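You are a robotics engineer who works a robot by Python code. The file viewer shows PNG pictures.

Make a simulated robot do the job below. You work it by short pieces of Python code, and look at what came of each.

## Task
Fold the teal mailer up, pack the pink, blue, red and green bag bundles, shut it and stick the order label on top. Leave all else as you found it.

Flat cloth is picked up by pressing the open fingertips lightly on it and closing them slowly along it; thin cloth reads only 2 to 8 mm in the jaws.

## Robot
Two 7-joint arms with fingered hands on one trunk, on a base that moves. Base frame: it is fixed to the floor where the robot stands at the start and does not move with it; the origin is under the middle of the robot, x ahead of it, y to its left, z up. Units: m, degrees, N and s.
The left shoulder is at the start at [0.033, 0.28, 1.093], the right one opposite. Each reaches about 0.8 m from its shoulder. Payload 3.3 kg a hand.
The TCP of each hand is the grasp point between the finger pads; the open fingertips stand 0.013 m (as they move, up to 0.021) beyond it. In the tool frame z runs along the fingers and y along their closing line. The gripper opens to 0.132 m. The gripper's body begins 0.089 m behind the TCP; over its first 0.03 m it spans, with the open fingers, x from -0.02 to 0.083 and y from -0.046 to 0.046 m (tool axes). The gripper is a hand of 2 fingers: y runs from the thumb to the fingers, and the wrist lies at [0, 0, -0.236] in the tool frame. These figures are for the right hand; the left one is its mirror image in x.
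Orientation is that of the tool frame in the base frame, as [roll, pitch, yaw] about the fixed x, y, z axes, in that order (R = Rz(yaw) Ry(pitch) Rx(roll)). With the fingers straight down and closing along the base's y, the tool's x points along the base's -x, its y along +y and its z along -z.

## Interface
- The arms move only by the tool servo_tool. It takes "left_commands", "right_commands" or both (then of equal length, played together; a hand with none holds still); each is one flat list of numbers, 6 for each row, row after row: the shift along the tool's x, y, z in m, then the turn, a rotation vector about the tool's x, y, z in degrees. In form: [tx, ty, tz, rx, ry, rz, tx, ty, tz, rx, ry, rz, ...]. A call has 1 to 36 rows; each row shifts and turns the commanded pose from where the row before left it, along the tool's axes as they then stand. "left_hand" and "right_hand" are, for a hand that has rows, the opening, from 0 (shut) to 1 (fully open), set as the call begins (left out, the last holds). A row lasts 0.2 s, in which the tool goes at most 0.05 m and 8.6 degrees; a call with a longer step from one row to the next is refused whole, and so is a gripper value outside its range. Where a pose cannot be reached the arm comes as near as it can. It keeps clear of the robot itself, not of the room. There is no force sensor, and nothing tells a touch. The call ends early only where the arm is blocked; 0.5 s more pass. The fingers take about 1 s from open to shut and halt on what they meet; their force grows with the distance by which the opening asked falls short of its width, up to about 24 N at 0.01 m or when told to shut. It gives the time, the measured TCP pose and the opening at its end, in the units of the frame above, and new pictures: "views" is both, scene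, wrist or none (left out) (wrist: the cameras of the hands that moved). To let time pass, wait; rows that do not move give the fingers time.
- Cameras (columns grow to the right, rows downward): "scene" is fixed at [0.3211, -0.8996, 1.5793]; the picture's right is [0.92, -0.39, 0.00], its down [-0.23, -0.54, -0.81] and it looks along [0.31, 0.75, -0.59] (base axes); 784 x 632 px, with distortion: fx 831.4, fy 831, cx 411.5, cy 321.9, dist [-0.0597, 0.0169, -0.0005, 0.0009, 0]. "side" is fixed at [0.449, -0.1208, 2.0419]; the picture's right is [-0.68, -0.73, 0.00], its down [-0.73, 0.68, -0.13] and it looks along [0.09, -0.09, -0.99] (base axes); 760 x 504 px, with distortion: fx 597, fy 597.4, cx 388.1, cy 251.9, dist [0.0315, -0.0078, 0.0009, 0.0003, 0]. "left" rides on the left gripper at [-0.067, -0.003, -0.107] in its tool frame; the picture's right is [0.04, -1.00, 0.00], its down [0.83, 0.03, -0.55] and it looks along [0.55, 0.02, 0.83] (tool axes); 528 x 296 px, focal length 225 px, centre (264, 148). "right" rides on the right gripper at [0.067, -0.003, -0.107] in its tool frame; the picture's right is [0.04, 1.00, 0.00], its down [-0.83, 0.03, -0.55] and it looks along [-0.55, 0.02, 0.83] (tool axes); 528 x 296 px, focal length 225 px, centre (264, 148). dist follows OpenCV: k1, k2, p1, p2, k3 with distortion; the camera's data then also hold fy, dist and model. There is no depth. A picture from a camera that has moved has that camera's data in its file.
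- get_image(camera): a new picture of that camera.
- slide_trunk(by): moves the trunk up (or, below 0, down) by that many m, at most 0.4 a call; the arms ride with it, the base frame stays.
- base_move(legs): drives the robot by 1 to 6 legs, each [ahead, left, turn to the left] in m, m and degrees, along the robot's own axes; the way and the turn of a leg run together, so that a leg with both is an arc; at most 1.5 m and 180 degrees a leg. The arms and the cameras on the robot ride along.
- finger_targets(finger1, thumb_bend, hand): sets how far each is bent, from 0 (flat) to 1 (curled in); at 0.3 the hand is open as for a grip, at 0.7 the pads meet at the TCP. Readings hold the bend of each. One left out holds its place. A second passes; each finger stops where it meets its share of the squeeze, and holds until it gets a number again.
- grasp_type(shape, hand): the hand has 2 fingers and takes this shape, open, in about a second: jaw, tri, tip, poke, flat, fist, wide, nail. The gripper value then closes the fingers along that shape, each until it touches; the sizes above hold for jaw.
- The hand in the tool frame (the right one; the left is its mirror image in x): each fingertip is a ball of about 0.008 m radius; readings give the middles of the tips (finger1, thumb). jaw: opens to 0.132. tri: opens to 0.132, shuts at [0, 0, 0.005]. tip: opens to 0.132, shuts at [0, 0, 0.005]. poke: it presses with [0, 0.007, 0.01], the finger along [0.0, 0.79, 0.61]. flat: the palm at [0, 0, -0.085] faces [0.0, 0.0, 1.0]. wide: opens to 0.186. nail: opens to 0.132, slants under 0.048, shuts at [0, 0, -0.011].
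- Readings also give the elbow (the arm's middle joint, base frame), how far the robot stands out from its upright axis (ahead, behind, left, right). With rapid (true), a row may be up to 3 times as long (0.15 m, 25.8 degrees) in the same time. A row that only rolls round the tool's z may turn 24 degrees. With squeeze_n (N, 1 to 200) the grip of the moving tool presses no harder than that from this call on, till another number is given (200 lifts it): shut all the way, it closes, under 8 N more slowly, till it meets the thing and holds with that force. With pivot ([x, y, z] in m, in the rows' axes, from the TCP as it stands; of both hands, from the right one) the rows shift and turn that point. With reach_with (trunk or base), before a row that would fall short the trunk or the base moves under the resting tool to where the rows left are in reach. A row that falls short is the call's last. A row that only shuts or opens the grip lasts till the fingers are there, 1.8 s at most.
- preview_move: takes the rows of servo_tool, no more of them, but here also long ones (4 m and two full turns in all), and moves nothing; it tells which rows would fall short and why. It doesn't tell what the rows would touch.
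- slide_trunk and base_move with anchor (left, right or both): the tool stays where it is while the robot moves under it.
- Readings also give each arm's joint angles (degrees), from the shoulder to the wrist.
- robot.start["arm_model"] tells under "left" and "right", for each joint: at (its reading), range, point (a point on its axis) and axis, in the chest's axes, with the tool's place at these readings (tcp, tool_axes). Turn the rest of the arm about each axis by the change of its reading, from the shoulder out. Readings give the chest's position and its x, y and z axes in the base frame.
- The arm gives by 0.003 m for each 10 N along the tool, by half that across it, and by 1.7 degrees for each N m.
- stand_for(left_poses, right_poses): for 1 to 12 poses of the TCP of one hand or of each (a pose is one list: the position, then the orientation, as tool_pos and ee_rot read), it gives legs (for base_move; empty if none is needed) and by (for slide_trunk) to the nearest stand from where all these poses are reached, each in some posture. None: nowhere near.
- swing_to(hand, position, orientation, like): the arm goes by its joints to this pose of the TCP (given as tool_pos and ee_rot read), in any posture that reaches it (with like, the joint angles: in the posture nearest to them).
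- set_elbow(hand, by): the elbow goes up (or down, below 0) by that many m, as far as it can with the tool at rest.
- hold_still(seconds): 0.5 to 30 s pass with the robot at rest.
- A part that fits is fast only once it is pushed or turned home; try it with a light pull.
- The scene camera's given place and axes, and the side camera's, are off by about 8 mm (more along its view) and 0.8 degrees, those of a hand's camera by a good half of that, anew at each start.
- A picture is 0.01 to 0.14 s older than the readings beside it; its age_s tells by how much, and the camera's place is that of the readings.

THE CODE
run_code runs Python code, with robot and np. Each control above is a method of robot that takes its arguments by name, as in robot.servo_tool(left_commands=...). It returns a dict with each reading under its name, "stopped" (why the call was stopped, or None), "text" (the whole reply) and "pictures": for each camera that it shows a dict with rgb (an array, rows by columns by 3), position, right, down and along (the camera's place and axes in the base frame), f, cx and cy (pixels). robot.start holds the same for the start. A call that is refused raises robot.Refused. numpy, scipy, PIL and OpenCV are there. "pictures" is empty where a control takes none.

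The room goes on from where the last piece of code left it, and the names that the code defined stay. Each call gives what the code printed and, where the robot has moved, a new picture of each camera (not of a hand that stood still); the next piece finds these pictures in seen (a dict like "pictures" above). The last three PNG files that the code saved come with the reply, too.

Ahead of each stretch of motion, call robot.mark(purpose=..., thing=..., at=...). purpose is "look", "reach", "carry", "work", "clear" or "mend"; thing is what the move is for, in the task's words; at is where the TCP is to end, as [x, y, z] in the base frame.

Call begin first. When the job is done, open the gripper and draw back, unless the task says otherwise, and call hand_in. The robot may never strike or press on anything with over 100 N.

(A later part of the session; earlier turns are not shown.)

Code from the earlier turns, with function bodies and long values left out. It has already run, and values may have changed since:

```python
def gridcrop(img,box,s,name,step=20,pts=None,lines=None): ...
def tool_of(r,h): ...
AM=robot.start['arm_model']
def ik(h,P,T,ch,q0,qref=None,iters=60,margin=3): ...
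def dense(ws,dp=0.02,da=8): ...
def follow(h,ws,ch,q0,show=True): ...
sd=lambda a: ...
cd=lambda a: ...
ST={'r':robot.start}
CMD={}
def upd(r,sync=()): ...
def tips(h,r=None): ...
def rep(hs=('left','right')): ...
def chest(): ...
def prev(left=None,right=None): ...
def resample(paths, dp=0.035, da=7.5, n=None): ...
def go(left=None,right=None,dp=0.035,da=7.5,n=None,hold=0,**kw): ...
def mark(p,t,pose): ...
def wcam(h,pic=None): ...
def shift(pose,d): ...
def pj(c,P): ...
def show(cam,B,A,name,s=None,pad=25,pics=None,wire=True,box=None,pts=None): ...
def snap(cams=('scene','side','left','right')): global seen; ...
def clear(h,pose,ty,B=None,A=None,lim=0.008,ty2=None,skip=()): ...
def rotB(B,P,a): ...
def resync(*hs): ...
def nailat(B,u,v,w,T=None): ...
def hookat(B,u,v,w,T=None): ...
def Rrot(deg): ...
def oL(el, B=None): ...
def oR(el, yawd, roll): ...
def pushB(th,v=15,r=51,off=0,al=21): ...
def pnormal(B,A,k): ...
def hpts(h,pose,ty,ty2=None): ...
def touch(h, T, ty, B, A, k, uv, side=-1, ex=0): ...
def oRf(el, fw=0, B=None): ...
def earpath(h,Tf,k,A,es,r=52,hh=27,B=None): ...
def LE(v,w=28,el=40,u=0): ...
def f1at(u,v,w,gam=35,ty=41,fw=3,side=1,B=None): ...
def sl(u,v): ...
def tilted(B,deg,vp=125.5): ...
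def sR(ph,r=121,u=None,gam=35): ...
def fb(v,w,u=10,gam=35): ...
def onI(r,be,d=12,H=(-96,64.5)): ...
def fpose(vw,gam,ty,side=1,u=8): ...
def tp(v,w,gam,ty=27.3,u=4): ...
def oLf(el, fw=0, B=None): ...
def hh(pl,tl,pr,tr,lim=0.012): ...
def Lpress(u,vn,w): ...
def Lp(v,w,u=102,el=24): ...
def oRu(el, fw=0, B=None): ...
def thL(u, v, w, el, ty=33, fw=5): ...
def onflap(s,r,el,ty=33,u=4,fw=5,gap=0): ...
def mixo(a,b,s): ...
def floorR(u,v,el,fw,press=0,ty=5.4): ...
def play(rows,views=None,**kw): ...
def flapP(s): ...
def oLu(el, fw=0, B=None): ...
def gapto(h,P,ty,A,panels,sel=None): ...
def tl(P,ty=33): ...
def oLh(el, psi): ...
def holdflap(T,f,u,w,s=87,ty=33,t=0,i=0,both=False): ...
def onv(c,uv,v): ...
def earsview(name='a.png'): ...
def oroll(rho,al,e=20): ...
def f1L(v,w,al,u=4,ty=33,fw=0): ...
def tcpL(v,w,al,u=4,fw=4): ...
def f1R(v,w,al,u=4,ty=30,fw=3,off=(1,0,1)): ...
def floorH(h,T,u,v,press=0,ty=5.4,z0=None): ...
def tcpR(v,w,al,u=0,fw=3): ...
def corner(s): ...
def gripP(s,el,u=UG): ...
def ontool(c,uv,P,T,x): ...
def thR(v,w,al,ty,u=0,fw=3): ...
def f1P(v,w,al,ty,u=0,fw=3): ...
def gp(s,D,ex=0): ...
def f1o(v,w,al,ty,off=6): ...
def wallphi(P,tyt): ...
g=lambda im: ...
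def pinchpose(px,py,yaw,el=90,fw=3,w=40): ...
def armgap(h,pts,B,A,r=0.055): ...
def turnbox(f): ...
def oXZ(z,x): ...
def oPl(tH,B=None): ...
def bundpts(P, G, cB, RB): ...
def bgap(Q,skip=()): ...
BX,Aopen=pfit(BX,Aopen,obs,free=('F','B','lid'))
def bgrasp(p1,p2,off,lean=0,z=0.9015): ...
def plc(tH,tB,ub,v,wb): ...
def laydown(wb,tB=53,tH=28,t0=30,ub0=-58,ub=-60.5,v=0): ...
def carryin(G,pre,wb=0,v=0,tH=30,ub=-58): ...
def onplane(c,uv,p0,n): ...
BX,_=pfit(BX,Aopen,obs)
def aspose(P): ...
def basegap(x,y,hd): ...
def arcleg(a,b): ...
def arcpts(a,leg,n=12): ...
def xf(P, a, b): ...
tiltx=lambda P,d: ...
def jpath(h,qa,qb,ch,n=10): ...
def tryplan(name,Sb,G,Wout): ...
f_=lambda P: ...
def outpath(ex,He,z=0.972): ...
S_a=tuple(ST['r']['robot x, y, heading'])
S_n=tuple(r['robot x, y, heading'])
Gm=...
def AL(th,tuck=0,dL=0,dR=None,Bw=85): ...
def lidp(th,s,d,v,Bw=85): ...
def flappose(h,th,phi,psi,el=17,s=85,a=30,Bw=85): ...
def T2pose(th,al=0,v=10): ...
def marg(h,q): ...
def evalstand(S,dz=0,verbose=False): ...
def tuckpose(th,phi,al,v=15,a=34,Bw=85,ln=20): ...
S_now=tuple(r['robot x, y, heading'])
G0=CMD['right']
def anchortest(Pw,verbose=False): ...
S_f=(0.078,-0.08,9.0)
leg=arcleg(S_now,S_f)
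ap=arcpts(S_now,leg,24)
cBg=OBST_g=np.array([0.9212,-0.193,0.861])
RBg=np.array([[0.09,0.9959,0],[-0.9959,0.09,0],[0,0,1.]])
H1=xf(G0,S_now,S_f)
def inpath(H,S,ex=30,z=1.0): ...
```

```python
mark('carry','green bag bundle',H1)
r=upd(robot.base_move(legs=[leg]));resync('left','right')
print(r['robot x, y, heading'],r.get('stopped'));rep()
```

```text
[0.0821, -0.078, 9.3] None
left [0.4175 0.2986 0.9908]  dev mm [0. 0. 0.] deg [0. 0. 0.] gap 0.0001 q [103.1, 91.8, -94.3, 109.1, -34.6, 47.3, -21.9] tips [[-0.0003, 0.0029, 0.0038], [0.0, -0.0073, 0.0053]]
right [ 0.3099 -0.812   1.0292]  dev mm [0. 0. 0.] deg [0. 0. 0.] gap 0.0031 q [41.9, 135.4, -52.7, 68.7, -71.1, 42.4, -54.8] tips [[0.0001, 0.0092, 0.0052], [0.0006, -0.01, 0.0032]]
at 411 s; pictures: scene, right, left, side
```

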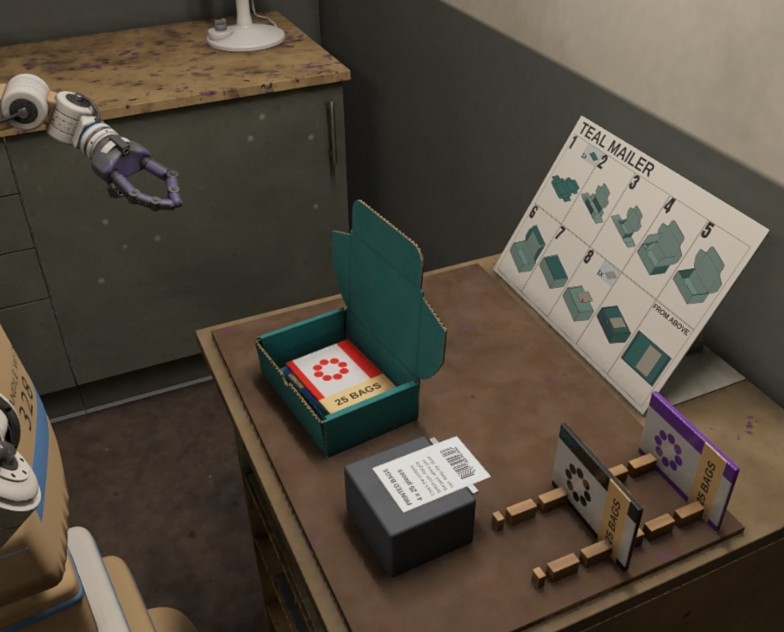

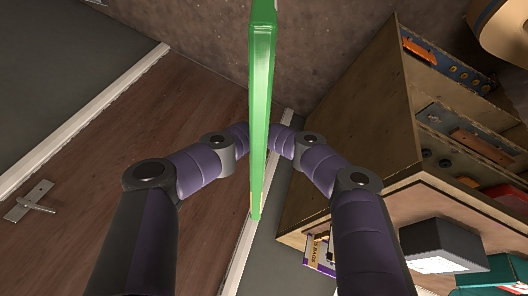

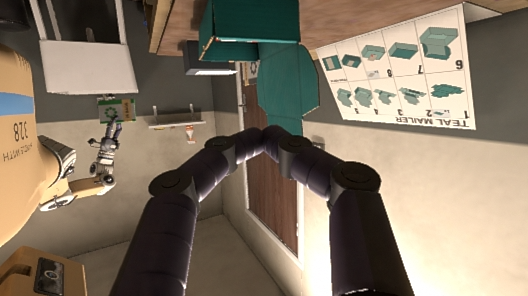

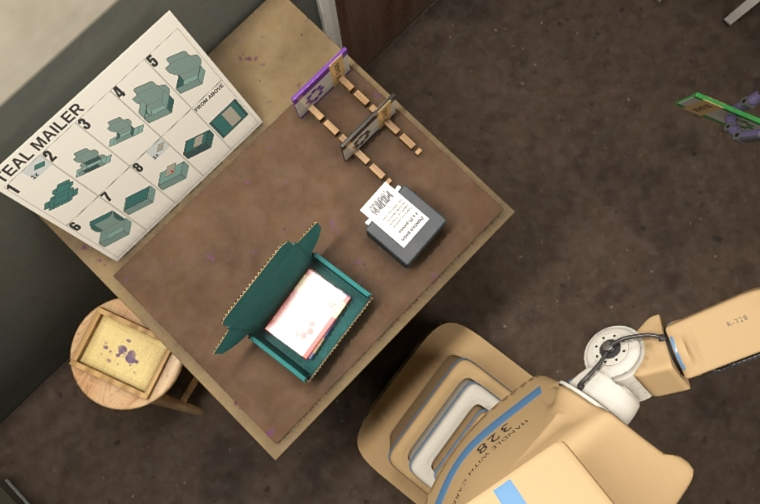

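```python
S_f=tuple(ST['r']['robot x, y, heading'])
show('scene',BX,Aopen,name='/tmp/a.png');show('side',BX,Aopen,name='/tmp/b.png')
G0=CMD['right'];ch=chest()
pre=inpath(G0,S_f)[:3]
W=pre+[plc(26,26,-22,90,100),plc(28,28,-46,12,76),plc(30,30,-54.5,0,53),plc(30,30,-56.5,0,22.5)]
rA=resample({'right':[G0]+W},[0.04,0.045,0.045,0.045,0.04,0.03,0.018],7.5)['right'];print(len(rA))
q=np.array(ST['r']['right_joint angles'])
for P in rA:
    q,e,pts=ik('right',*P,ch,q,iters=20);Q=bundpts(P,Gm,cBg,RBg)
    print(P[0].round(3),q.round(0),round(e,4),clear('right',P,0.0092*1000,BX,Aopen),bgap(Q),BX.loc(Q).min(0).round(0),BX.loc(Q).max(0).round(0))
prev(right=rA[:36])
```

```text
27
[ 0.347 -0.8    1.024] [ 45. 136. -52.  78. -63.  38. -47.] 0.0 [] {} [272. 698. 128.] [429. 771. 234.]
[ 0.385 -0.789  1.02 ] [ 49. 134. -51.  84. -59.  31. -42.] 0.0 [] {} [229. 689. 123.] [390. 774. 231.]
[ 0.423 -0.777  1.015] [ 52. 131. -50.  89. -56.  24. -40.] 0.0 [] {} [186. 681. 118.] [351. 776. 229.]
[ 0.46  -0.766  1.01 ] [ 54. 127. -49.  93. -53.  18. -39.] 0.0 [] {} [143. 672. 114.] [312. 778. 226.]
[ 0.498 -0.754  1.005] [ 55. 123. -49.  95. -50.  12. -39.] 0.0 [] {} [100. 663. 111.] [272. 780. 223.]
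[ 0.535 -0.743  1.001] [ 56. 119. -49.  96. -46.   6. -40.] 0.0 [] {} [ 58. 654. 109.] [232. 781. 219.]
[ 0.558 -0.707  1.   ] [ 56. 117. -48. 102. -46.  -0. -38.] 0.0 [] {} [ 27. 619. 111.] [202. 755. 217.]
[ 0.579 -0.668  1.   ] [ 54. 114. -44. 108. -47.  -7. -36.] 0.0 [] {} [ -1. 580. 114.] [173. 724. 216.]
[ 0.6   -0.628  1.   ] [ 50. 109. -38. 113. -49. -13. -35.] 0.0 [] {} [-29. 541. 118.] [144. 693. 214.]
[ 0.62  -0.589  1.   ] [ 44. 103. -27. 116. -53. -20. -34.] 0.0 [] {} [-57. 503. 122.] [115. 661. 212.]
[ 0.641 -0.549  1.   ] [ 41.  88. -13. 116. -69. -29. -37.] 0.0 [] {} [-85. 465. 127.] [ 86. 629. 210.]
[ 0.649 -0.508  1.   ] [ 67.  80. -35. 119. -78. -34. -33.] 0.0 [] {} [-100.  422.  130.] [ 68. 591. 208.]
[ 0.645 -0.463  1.   ] [104.  77. -75. 124. -80. -34. -22.] 0.0 [] {} [-101.  376.  133.] [ 63. 547. 205.]
[ 0.64  -0.419  1.   ] [ 125.   68. -100.  128.  -80.  -32.  -11.] 0.0 [] {} [-103.  330.  130.] [ 57. 504. 207.]
[ 0.635 -0.375  1.   ] [ 133.   58. -111.  130.  -79.  -31.   -1.] 0.0 [] {} [-104.  284.  127.] [ 51. 460. 210.]
[ 0.63 -0.33  1.  ] [ 137.   47. -116.  130.  -78.  -28.    7.] 0.0 [] {} [-104.  238.  124.] [ 45. 416. 213.]
[ 0.625 -0.288  1.   ] [ 138.   38. -117.  129.  -76.  -25.   11.] 0.0 [] {} [-103.  194.  120.] [ 40. 373. 215.]
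[ 0.614 -0.256  0.998] [ 137.   39. -113.  126.  -72.  -18.    5.] 0.0 [] {} [-90. 158. 113.] [ 38. 334. 213.]
[ 0.604 -0.223  0.996] [ 135.   38. -109.  123.  -70.  -11.    0.] 0.0 [] {'dL': 10} [-76. 123. 108.] [ 36. 295. 211.]
[ 0.593 -0.191  0.994] [ 133.   37. -105.  119.  -68.   -4.   -4.] 0.0 [] {} [-61.  89. 103.] [ 33. 255. 208.]
[ 0.583 -0.158  0.993] [ 130.   34. -102.  113.  -65.    2.   -8.] 0.0 [] {} [-44.  55. 100.] [ 30. 215. 204.]
[ 0.572 -0.126  0.991] [ 128.   32. -100.  108.  -63.    8.  -12.] 0.0 [] {} [-27.  23.  99.] [ 27. 174. 199.]
[ 0.573 -0.089  0.981] [ 125.   26. -100.  104.  -62.    7.  -11.] 0.0 [] {} [-32. -13.  89.] [ 19. 137. 189.]
[ 0.576 -0.052  0.969] [ 122.   19. -100.   99.  -60.    3.  -10.] 0.0 [] {} [-43. -50.  78.] [  9. 101. 177.]
[ 0.58  -0.03   0.948] [ 119.   15. -100.   97.  -59.   -2.  -10.] 0.0 [] {} [-53. -71.  58.] [  2.  79. 156.]
[ 0.582 -0.026  0.928] [ 116.   15. -100.   98.  -59.   -6.  -11.] 0.0 [] {} [-57. -74.  38.] [ -1.  76. 136.]
[ 0.583 -0.025  0.91 ] [ 113.   15. -100.   98.  -58.   -9.  -12.] 0.0 [] {} [-58. -74.  20.] [ -2.  76. 118.]
every row is in reach
right fingertips at the last pose, as now bent (base frame): [[0.578, -0.024, 0.9], [0.594, -0.022, 0.911]]
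at 411 s; pictures: scene, side, a.png, b.png
```

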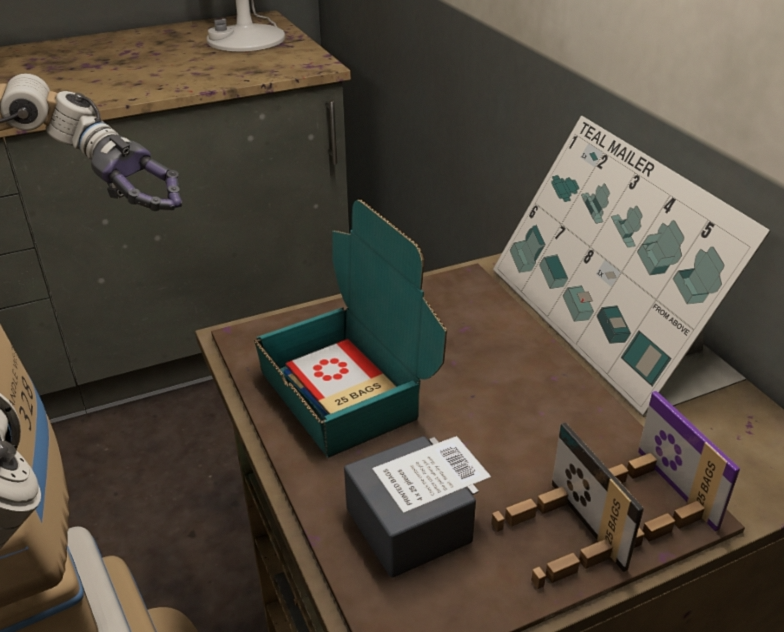

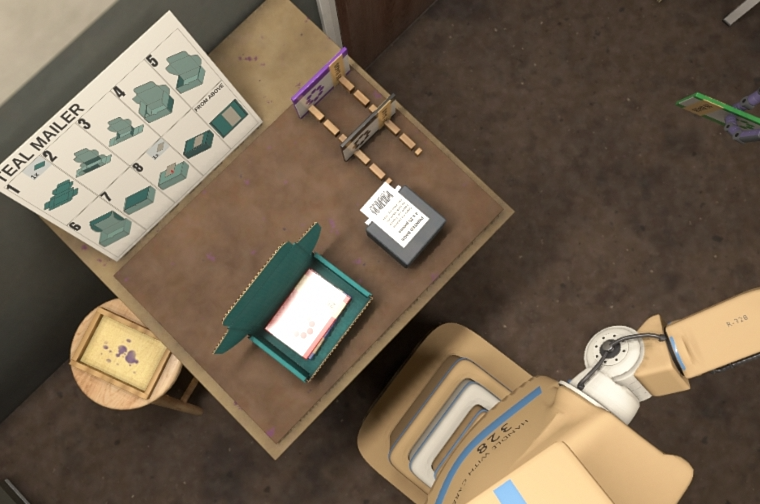

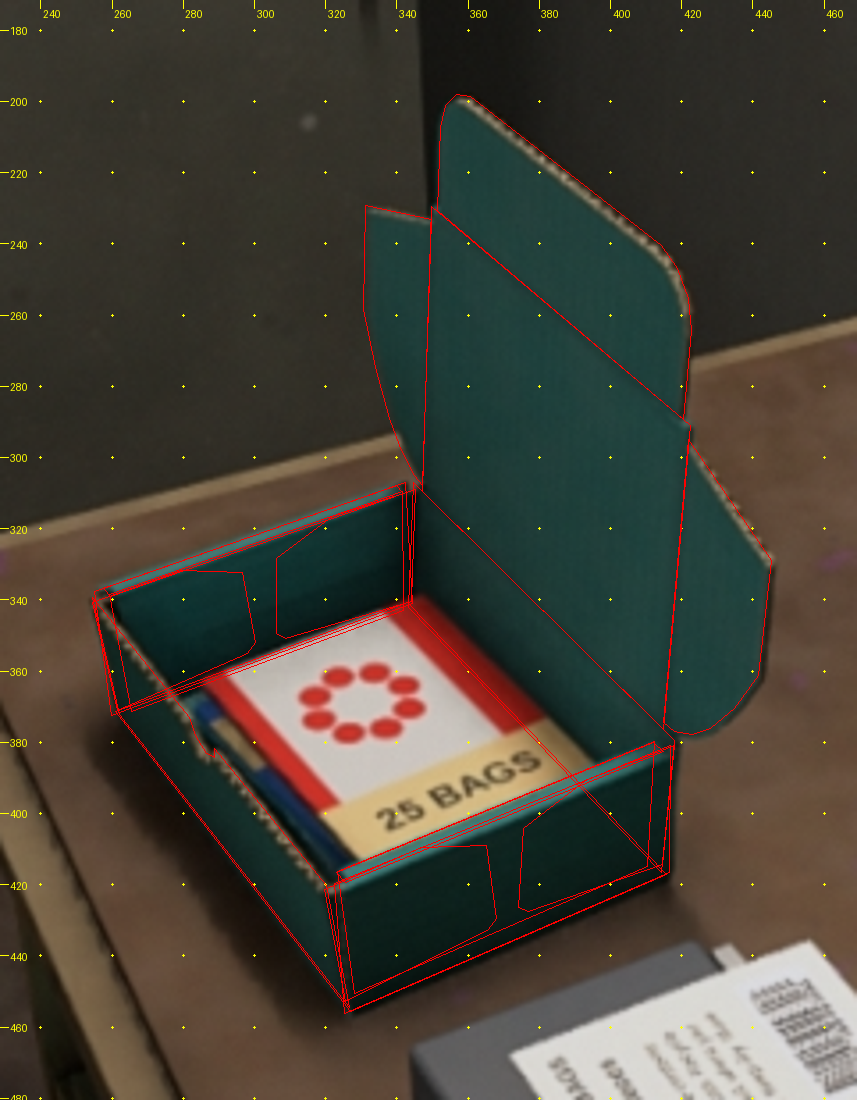

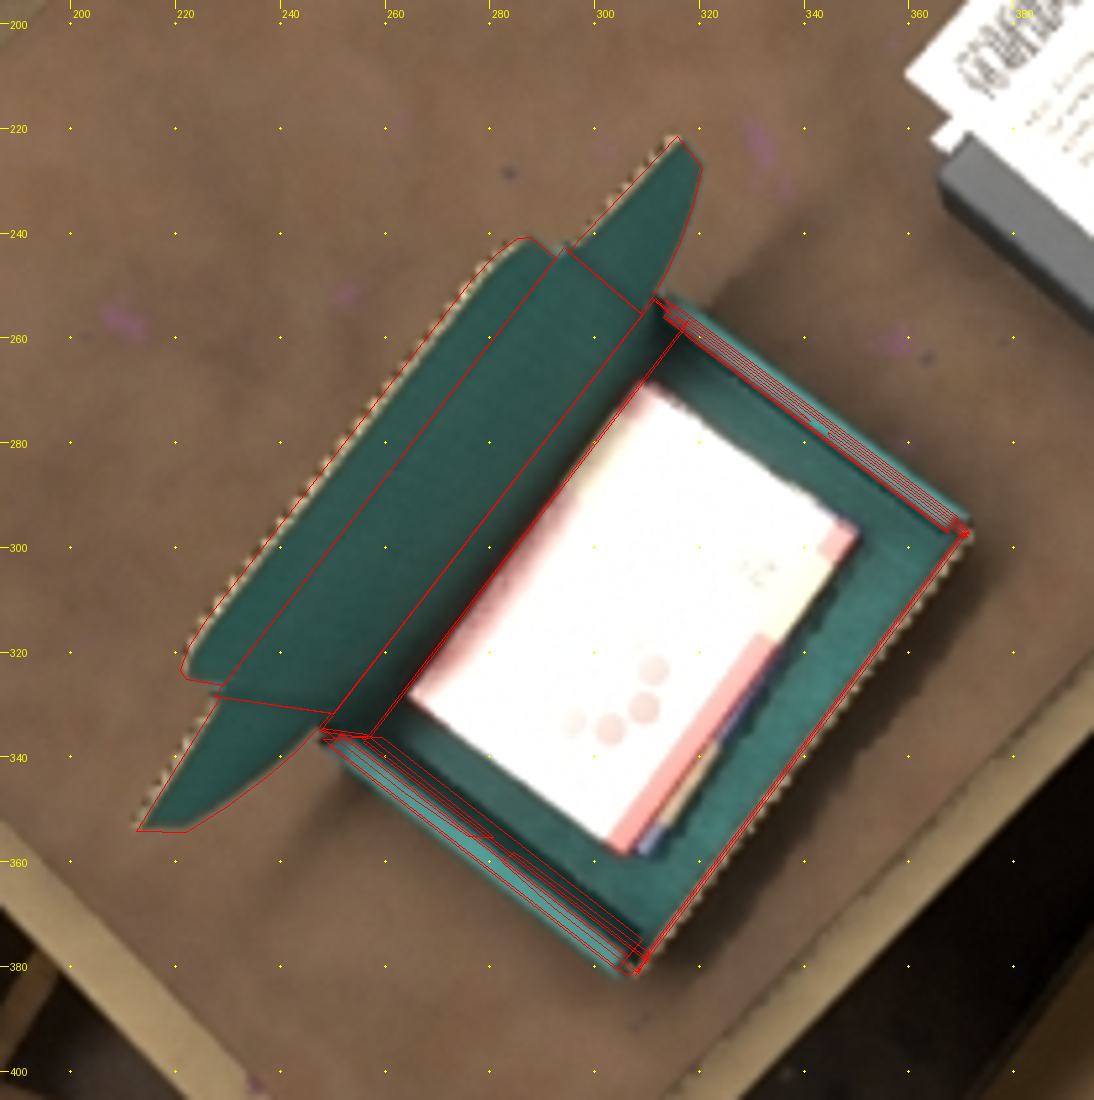

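```python
pre2=[pre[0],shift(pre[1],(-0.005,0,0)),shift(pre[2],(-0.017,0,0))]
W=pre2+[plc(26,26,-18,90,100),plc(28,28,-44,12,76),plc(30,30,-53,0,50)]
rA=resample({'right':[G0]+W},[0.04,0.045,0.045,0.045,0.04,0.03],7.5)['right'];print(len(rA))
bad=[(i,bgap(bundpts(P,Gm,cBg,RBg))) for i,P in enumerate(rA) if bgap(bundpts(P,Gm,cBg,RBg))];print(bad)
t=prev(right=rA)
if 'every row is in reach' in t['text'] and not bad:
    mark('carry','green bag bundle',plc(29,54,-59,0,21))
    play({'right':rA});rep(('right',))
```

```text
26
[]
every row is in reach
right fingertips at the last pose, as now bent (base frame): [[0.575, -0.025, 0.928], [0.59, -0.023, 0.938]]
right [ 0.5798 -0.0241  0.9363]  dev mm [ 0.3  1.9 -1.5] deg [-0.1 -0.1  0.2] gap 0.003 q [123.7, 13.5, -109.4, 100.1, -50.4, -1.6, -5.9] tips [[0.0001, 0.0092, 0.0052], [0.0006, -0.01, 0.0032]]
at 417 s; pictures: scene, right, side
```

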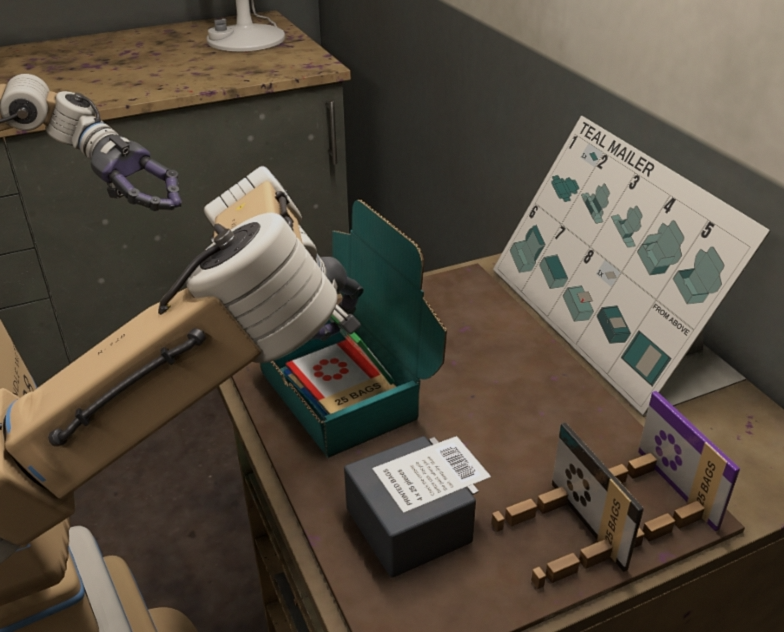

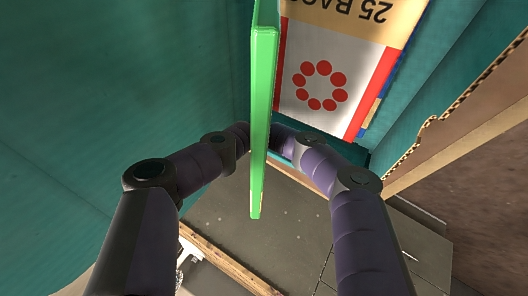

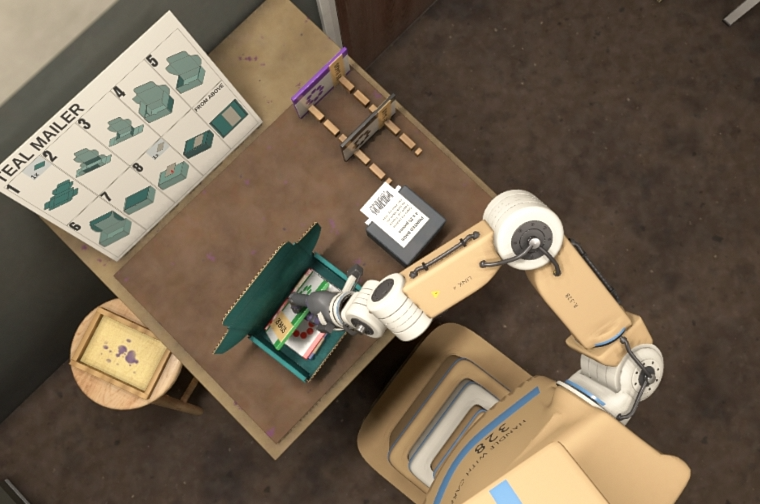

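```python
c=wcam('right');P=tool_of(ST['r'],'right');Q=bundpts(P,Gm,cBg,RBg)
gridcrop(seen['right']['rgb'],(180,0,400,260),4,'/tmp/a.png',pts=pj(c,Q))
cor=np.array([0,-0.0015,0.001])
rB=resample({'right':[CMD['right'],shift(plc(30,30,-56.5,0,22.5),cor)]},0.016,7.5)['right']+[shift(p,cor) for p in laydown(21,tB=54,tH=29,ub0=-56.5,ub=-59)]
for P in rB: print(P[0].round(3),clear('right',P,9.2,BX,Aopen,lim=0.01))
print([clear('right',rB[-1],ty,BX,Aopen,lim=0.01) for ty in (15,22)])
```

```text
[ 0.581 -0.026  0.925] []
[ 0.583 -0.027  0.911] []
[ 0.575 -0.028  0.904] []
[ 0.569 -0.029  0.898] []
[ 0.564 -0.03   0.893] []
[ 0.56  -0.031  0.888] []
[[], []]
at 417 s; pictures: a.png
```

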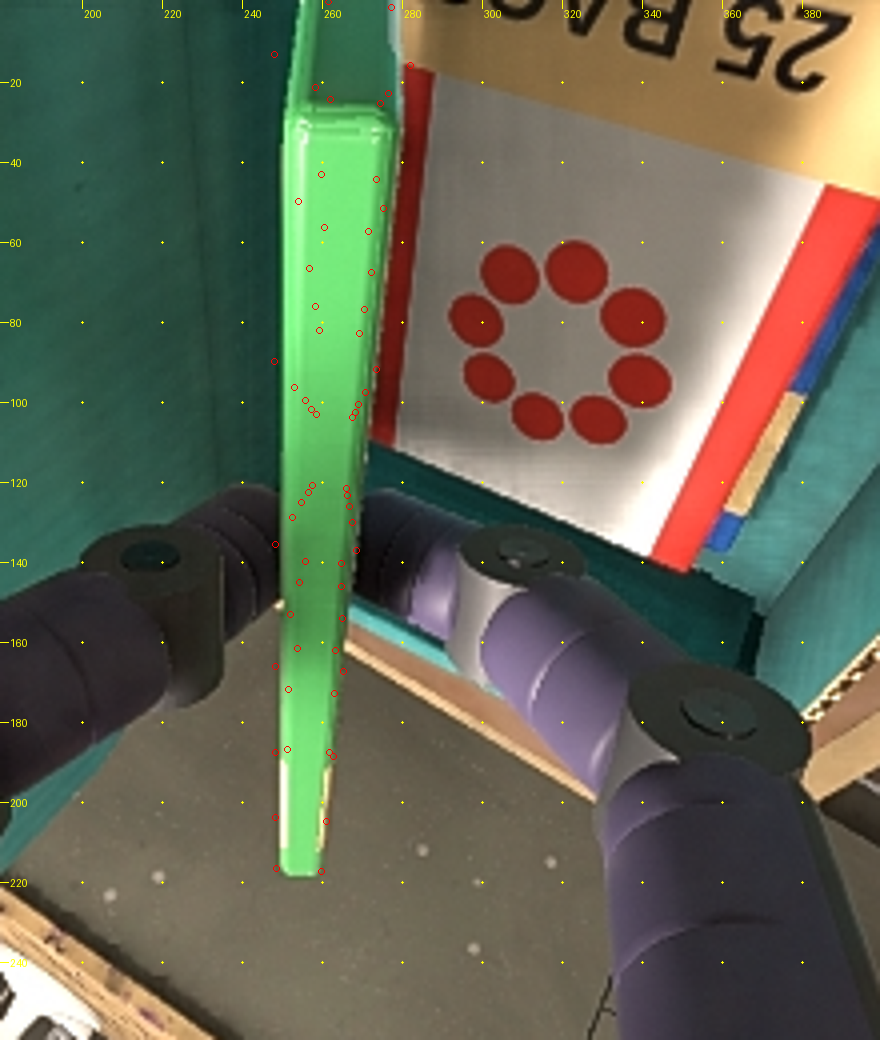

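```python
play({'right':rB});rep(('right',))
Pe=CMD['right']
mark('clear','green bag bundle',shift(Pe,BX.d(0.02,0,0.02)))
play({'right':[Pe,shift(Pe,BX.d(0.008,0,0.006)),shift(Pe,BX.d(0.02,0,0.02))]},right_hand=0.2);rep(('right',))
```

```text
right [ 0.5634 -0.0291  0.8875]  dev mm [ 3.1  1.8 -0.3] deg [-0.1 -0.4  0.3] gap 0.0025 q [119.3, 13.6, -112.6, 105.2, -47.4, -8.9, -3.9] tips [[0.0, 0.0105, 0.0074], [-0.0002, -0.0076, 0.0034]]
right [ 0.5417 -0.0341  0.9048]  dev mm [ 1.1  0.4 -3. ] deg [-0.1 -0.1  0.4] gap 0.0283 q [122.3, 14.7, -110.2, 110.4, -50.3, -8.4, 0.8] tips [[0.0, 0.023, 0.0048], [0.0001, -0.0209, 0.0036]]
at 421 s; pictures: scene, right, side
```

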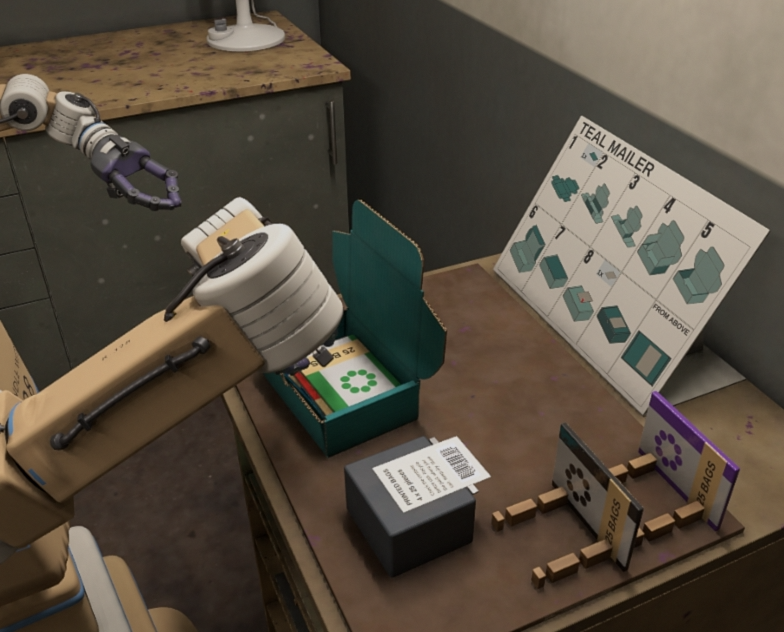

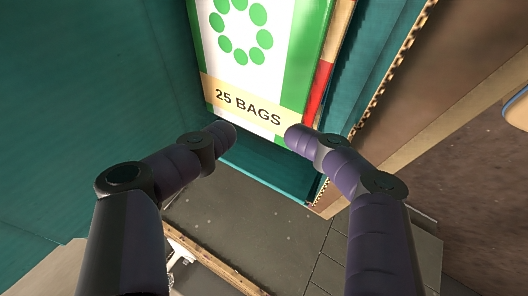

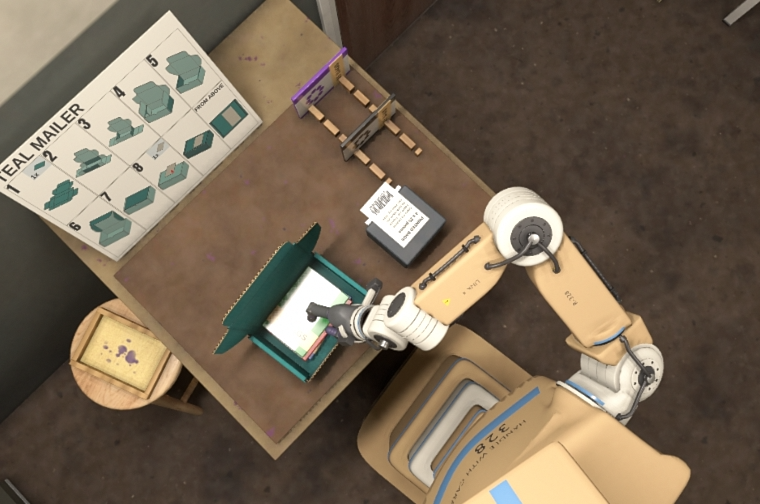

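```python
show('scene',BX,Aopen,name='/tmp/a.png');show('side',BX,Aopen,name='/tmp/b.png');show('left',BX,Aopen,pics=snap(('left',)),name='/tmp/c.png')
```

```text
at 421 s; pictures: a.png, b.png, c.png
```

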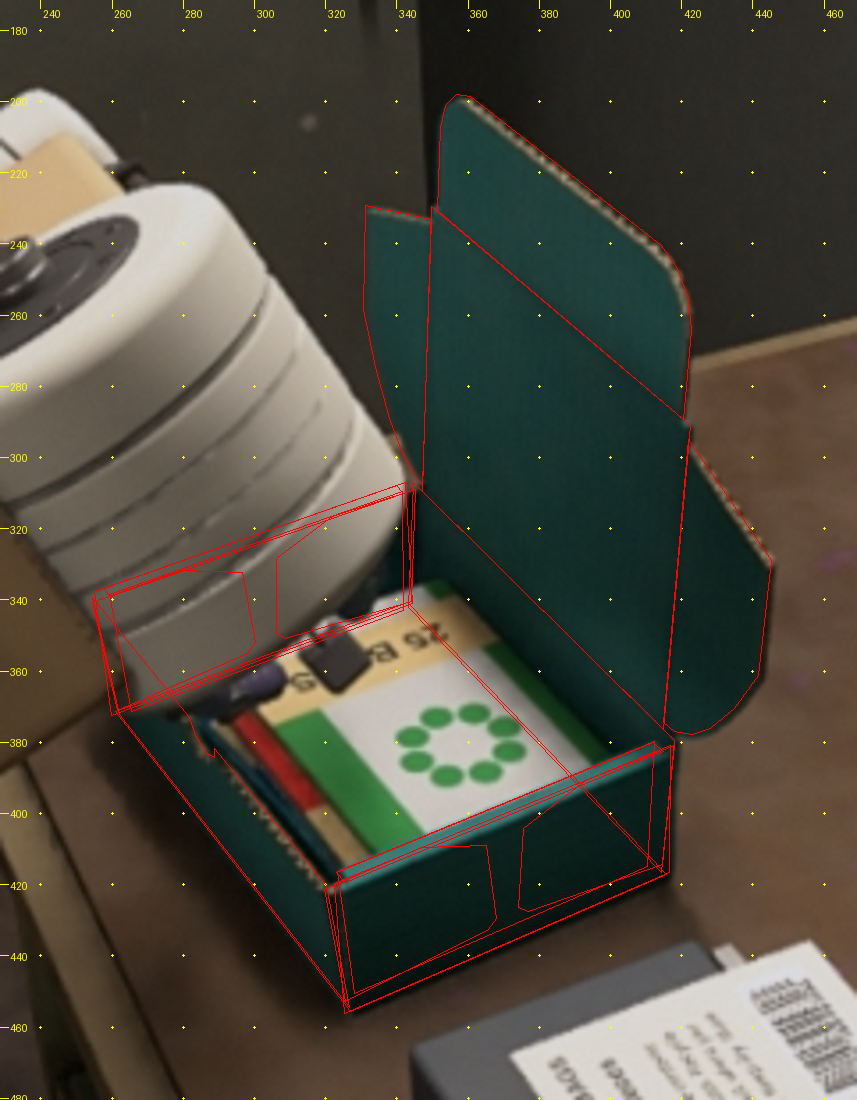

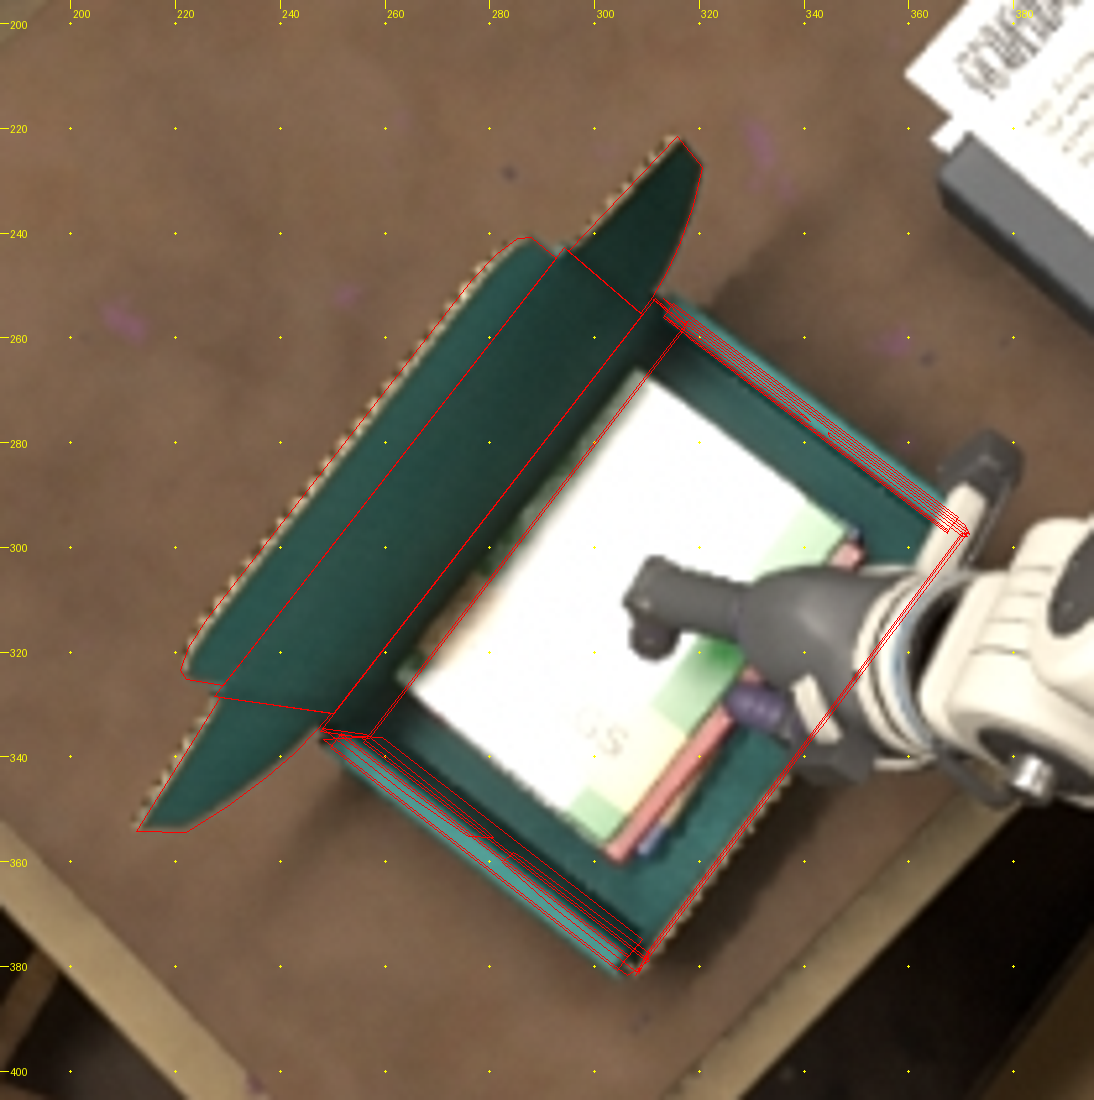

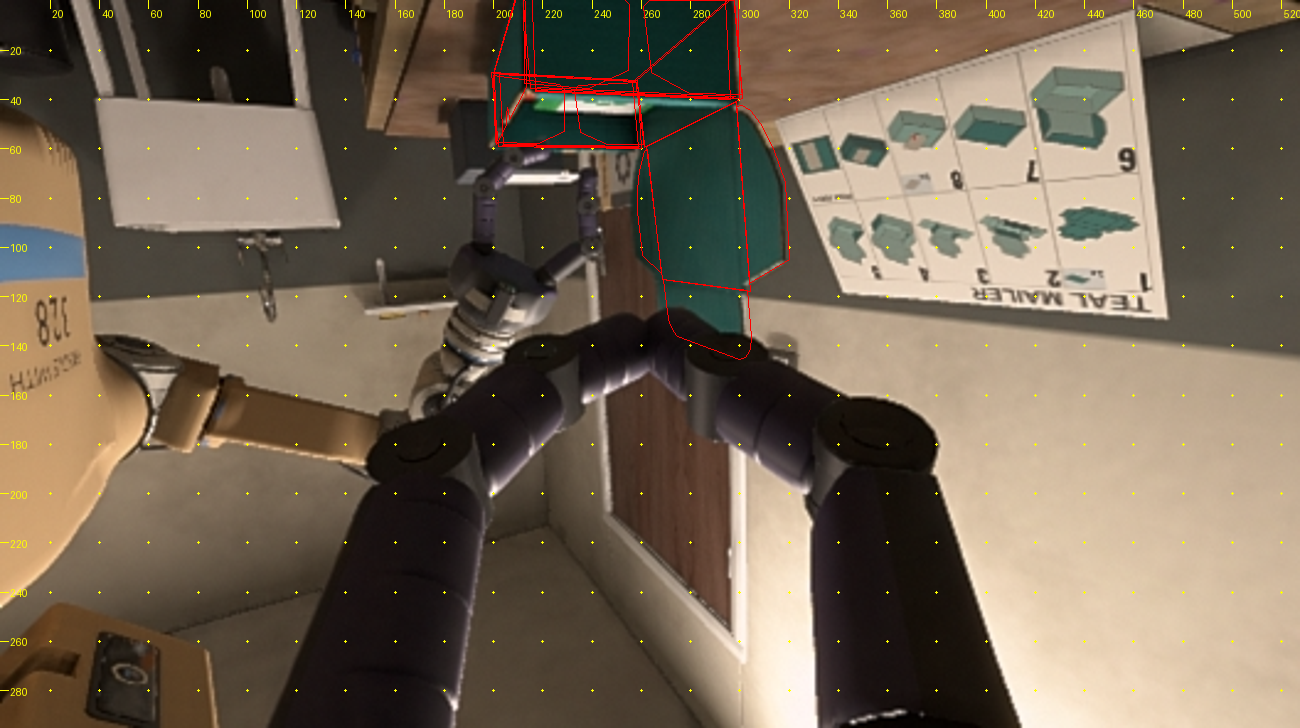

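```python
def t1(phi,al,gam=100,extra=0,v=12,a=34,ln=20):
    c=np.sqrt(134**2+a*a+2*134*a*cd(phi));th=gam+np.degrees(np.arcsin(a*sd(phi)/c))
    P=tuckpose(th,phi,al,v,a,85,ln);return shift(P,-BX.d(cd(gam),0,sd(gam))*extra/1000),th
P0,_=t1(0,20,94.5)
Wup=[shift(t1(0,26,94.5)[0],BX.d(0.075,0,-0.03)),shift(t1(0,23,94.5)[0],BX.d(0.045,0,0.028)),shift(P0,BX.d(0.016,0,0.04)),shift(P0,BX.d(0.0,0,0.028)),P0]
rU=resample({'right':[CMD['right']]+Wup},[0.04,0.035,0.025,0.018,0.016],7.5)['right']
for P in dense([CMD['right']]+rU)[::2]: print(BX.loc(P[0]).round(0),clear('right',P,22,BX,Aopen,lim=0.012),[t.tolist() for t in tl(P,22)])
prev(right=rU)
seq=[(0,20,94.5),(15,36,96),(35,50,98),(60,62,100),(85,72,100),(115,80,100)]
for phi,al,gam in seq:
    P,th=t1(phi,al,gam);print(phi,al,round(th,1),'tuck dir',round(phi-th+90),BX.loc(P[0]).round(1),clear('right',P,9,BX,AL(th,phi),skip=('tuck',)))
follow('right',[t1(*a)[0] for a in seq],chest(),ik('right',*P0,chest(),ST['r']['right_joint angles'])[0]);
```

```text
[31.  5. 98.] [] [[47.7, 3.5, 83.0], [9.2, 3.5, 104.3]]
[ 16.   8. 134.] [] [[33.6, 6.3, 119.9], [-5.2, 6.3, 140.5]]
[  2.  11. 171.] [] [[19.6, 9.2, 156.8], [-19.6, 9.2, 176.7]]
[-12.  14. 207.] [] [[5.4, 11.8, 193.2], [-34.2, 11.8, 212.4]]
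[-28.  14. 238.] [] [[-10.1, 11.8, 224.2], [-50.2, 11.8, 242.3]]
[-45.  14. 264.] [] [[-26.9, 11.8, 251.4], [-67.5, 11.8, 268.3]]
[-68.  14. 274.] [] [[-49.1, 11.8, 261.6], [-90.4, 11.8, 276.8]]
[-86.  14. 250.] ['tuck/ttip 11'] [[-67.2, 11.8, 238.3], [-108.6, 11.8, 253.3]]
every row is in reach
right fingertips at the last pose, as now bent (base frame): [[0.639, -0.024, 1.031], [0.679, -0.017, 1.047]]
0 20 94.5 tuck dir -4 [-86.3  13.5 234.5] []
15 36 99.0 tuck dir 6 [-89.6  13.5 232.6] []
35 50 104.9 tuck dir 20 [-94.   13.5 227.2] []
60 62 111.0 tuck dir 39 [-97.6  13.5 216.5] []
85 72 113.9 tuck dir 61 [-95.1  13.5 203.3] []
115 80 114.4 tuck dir 91 [-91.9  13.5 185.4] []
    0 [ 0.657 -0.022  1.045] [ 129.   -6. -123.   41.  -57.   48.  -29.] err 0.0000 elbow [ 0.39 -0.25  1.24]
    1 [ 0.66  -0.021  1.043] [ 126.   10. -101.   73.  -59.    9.  -26.] err 0.0000 elbow [ 0.41 -0.33  1.24]
    2 [ 0.665 -0.021  1.037] [121.  16. -97.  90. -56. -14. -24.] err 0.0000 elbow [ 0.43 -0.36  1.22]
    3 [ 0.668 -0.02   1.027] [113.  20. -95. 100. -51. -35. -29.] err 0.0000 elbow [ 0.44 -0.37  1.18]
    4 [ 0.666 -0.02   1.013] [104.  23. -94. 107. -40. -52. -43.] err 0.0000 elbow [ 0.45 -0.39  1.14]
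    5 [ 0.663 -0.021  0.995] [ 100.   25. -107.  110.   -6.  -62.  -67.] err 0.0000 elbow [ 0.45 -0.4   1.11]
at 421 s; pictures: scene, side
```

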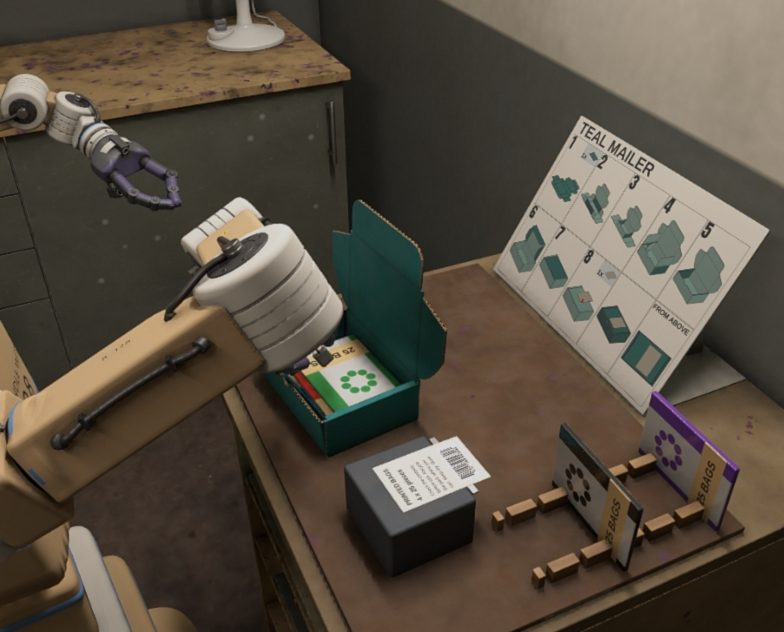

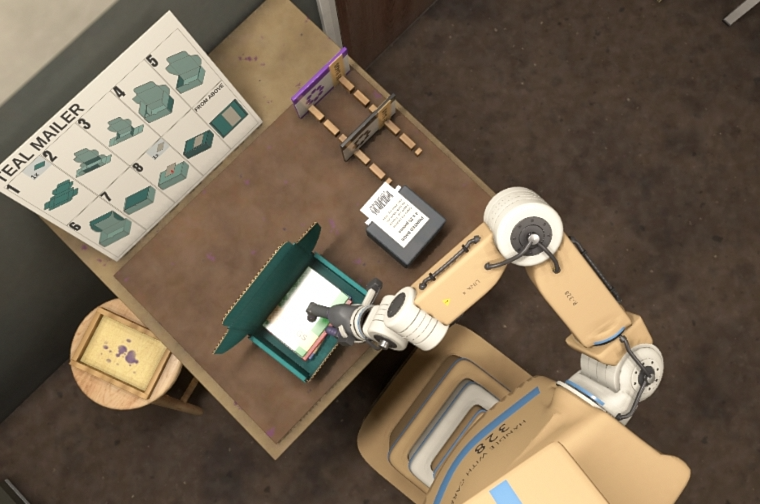

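```python
mark('reach','teal mailer tuck flap',P0)
play({'right':rU});rep(('right',))
s=snap(('left','right'))
show('left',BX,Aopen,pics=s,name='/tmp/c.png',pts=tips('right'),box=(200,0,400,200))
```

```text
right [ 0.6578 -0.0208  1.044 ]  dev mm [ 0.6  1.2 -0.6] deg [-0.2  0.1  0. ] gap 0.0286 q [129.5, -6.6, -124.3, 41.4, -54.9, 49.2, -27.9] tips [[0.0, 0.023, 0.0048], [0.0001, -0.0209, 0.0036]]
at 424 s; pictures: scene, right, side, c.png
```

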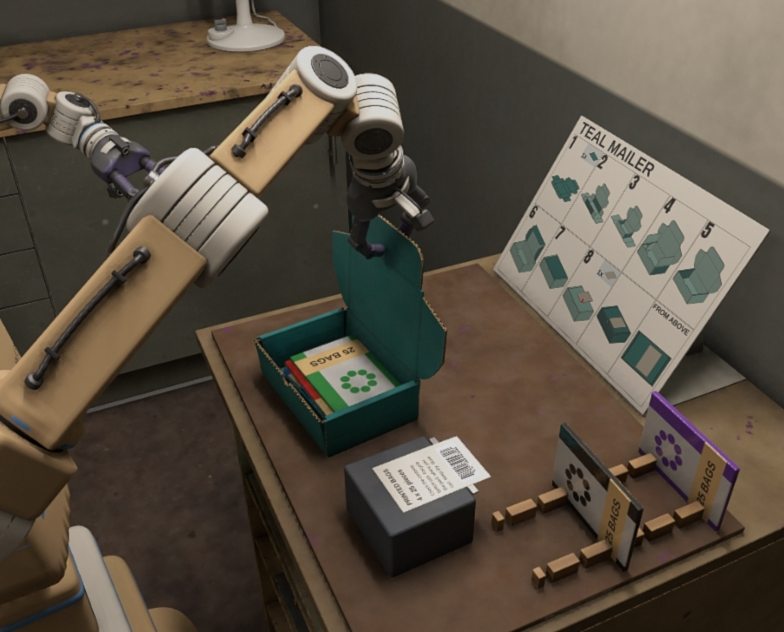

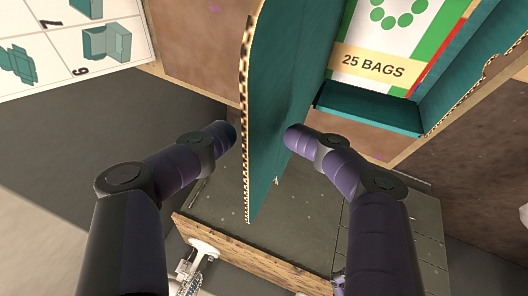

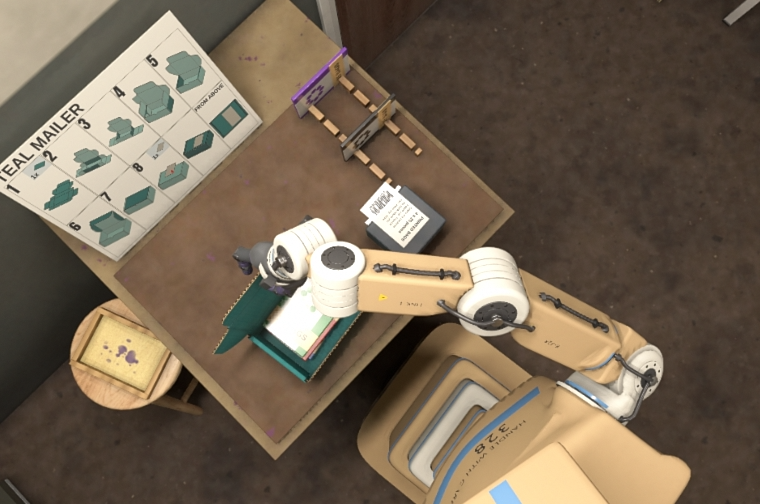

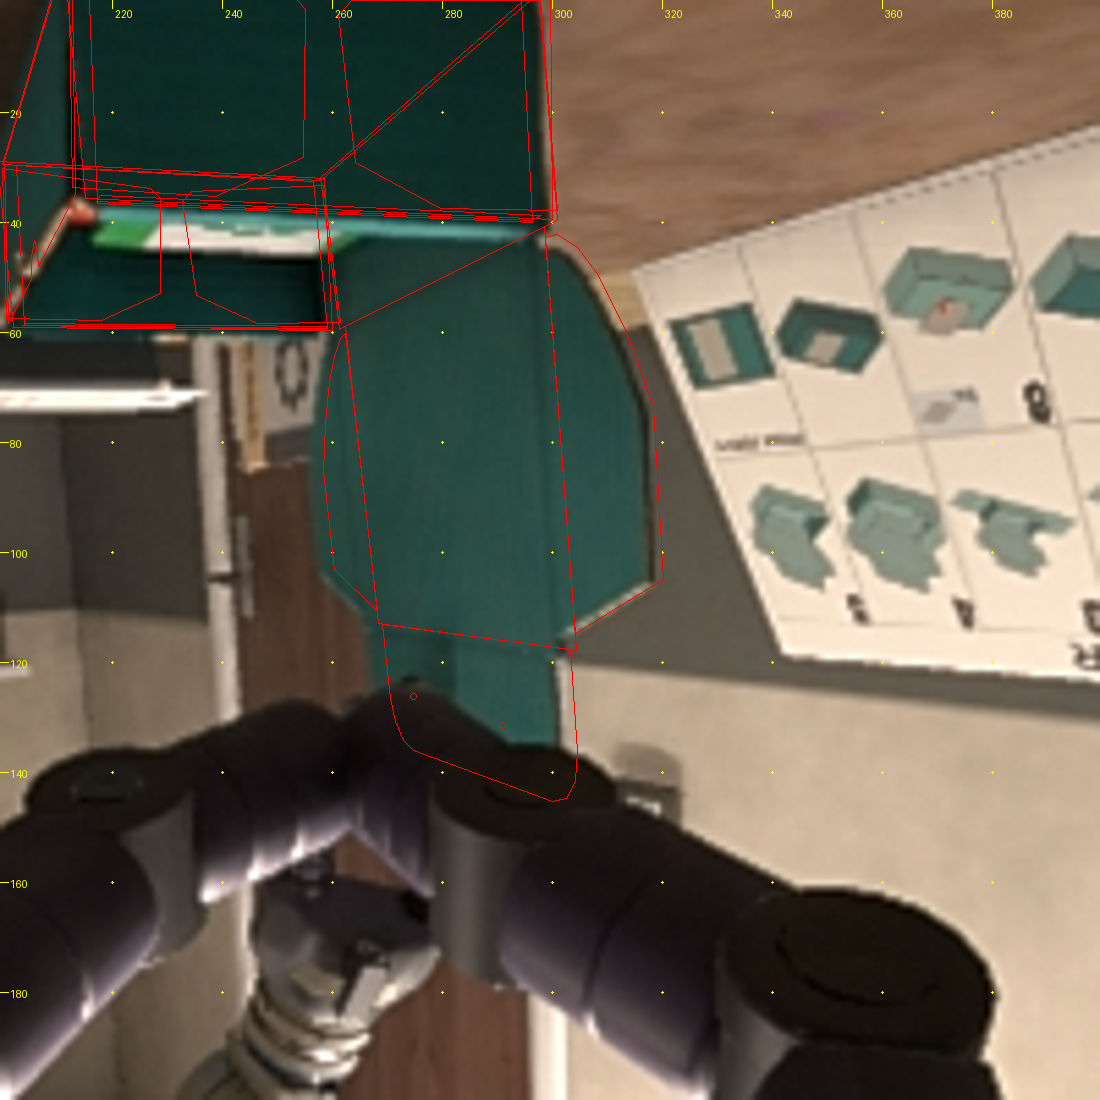

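```python
mark('work','teal mailer tuck flap',t1(115,80,100,12)[0])
play({'right':[P0]},right_hand=0,squeeze_n=200);rep(('right',))
go(right=[t1(15,36,96,1)[0],t1(38,52,98,3)[0]],dp=0.008,da=6);rep(('right',))
s=snap(('left','right','scene','side'))
P,th=t1(38,52,98)
show('left',BX,AL(th,38),pics=s,name='/tmp/c.png',pts=tips('right'),box=(190,0,390,200));show('scene',BX,AL(th,38),pics=s,name='/tmp/a.png')
```

```text
right [ 0.659  -0.0221  1.0433]  dev mm [ 1.8 -0.1 -1.3] deg [-0.3  0.3  0.1] gap 0.0005 q [129.4, -6.6, -124.4, 41.3, -54.9, 49.4, -27.9] tips [[0.0, 0.0066, 0.0048], [-0.0004, -0.007, 0.0042]]
right [ 0.6635 -0.0217  1.0335]  dev mm [-0.7 -1.   0.2] deg [-0.1  0.2 -0.1] gap 0.0005 q [127.6, 15.0, -109.5, 94.2, -46.4, -13.7, -18.0] tips [[0.0, 0.0065, 0.0037], [-0.0004, -0.0079, 0.0037]]
at 428 s; pictures: scene, right, side, c.png, a.png
```

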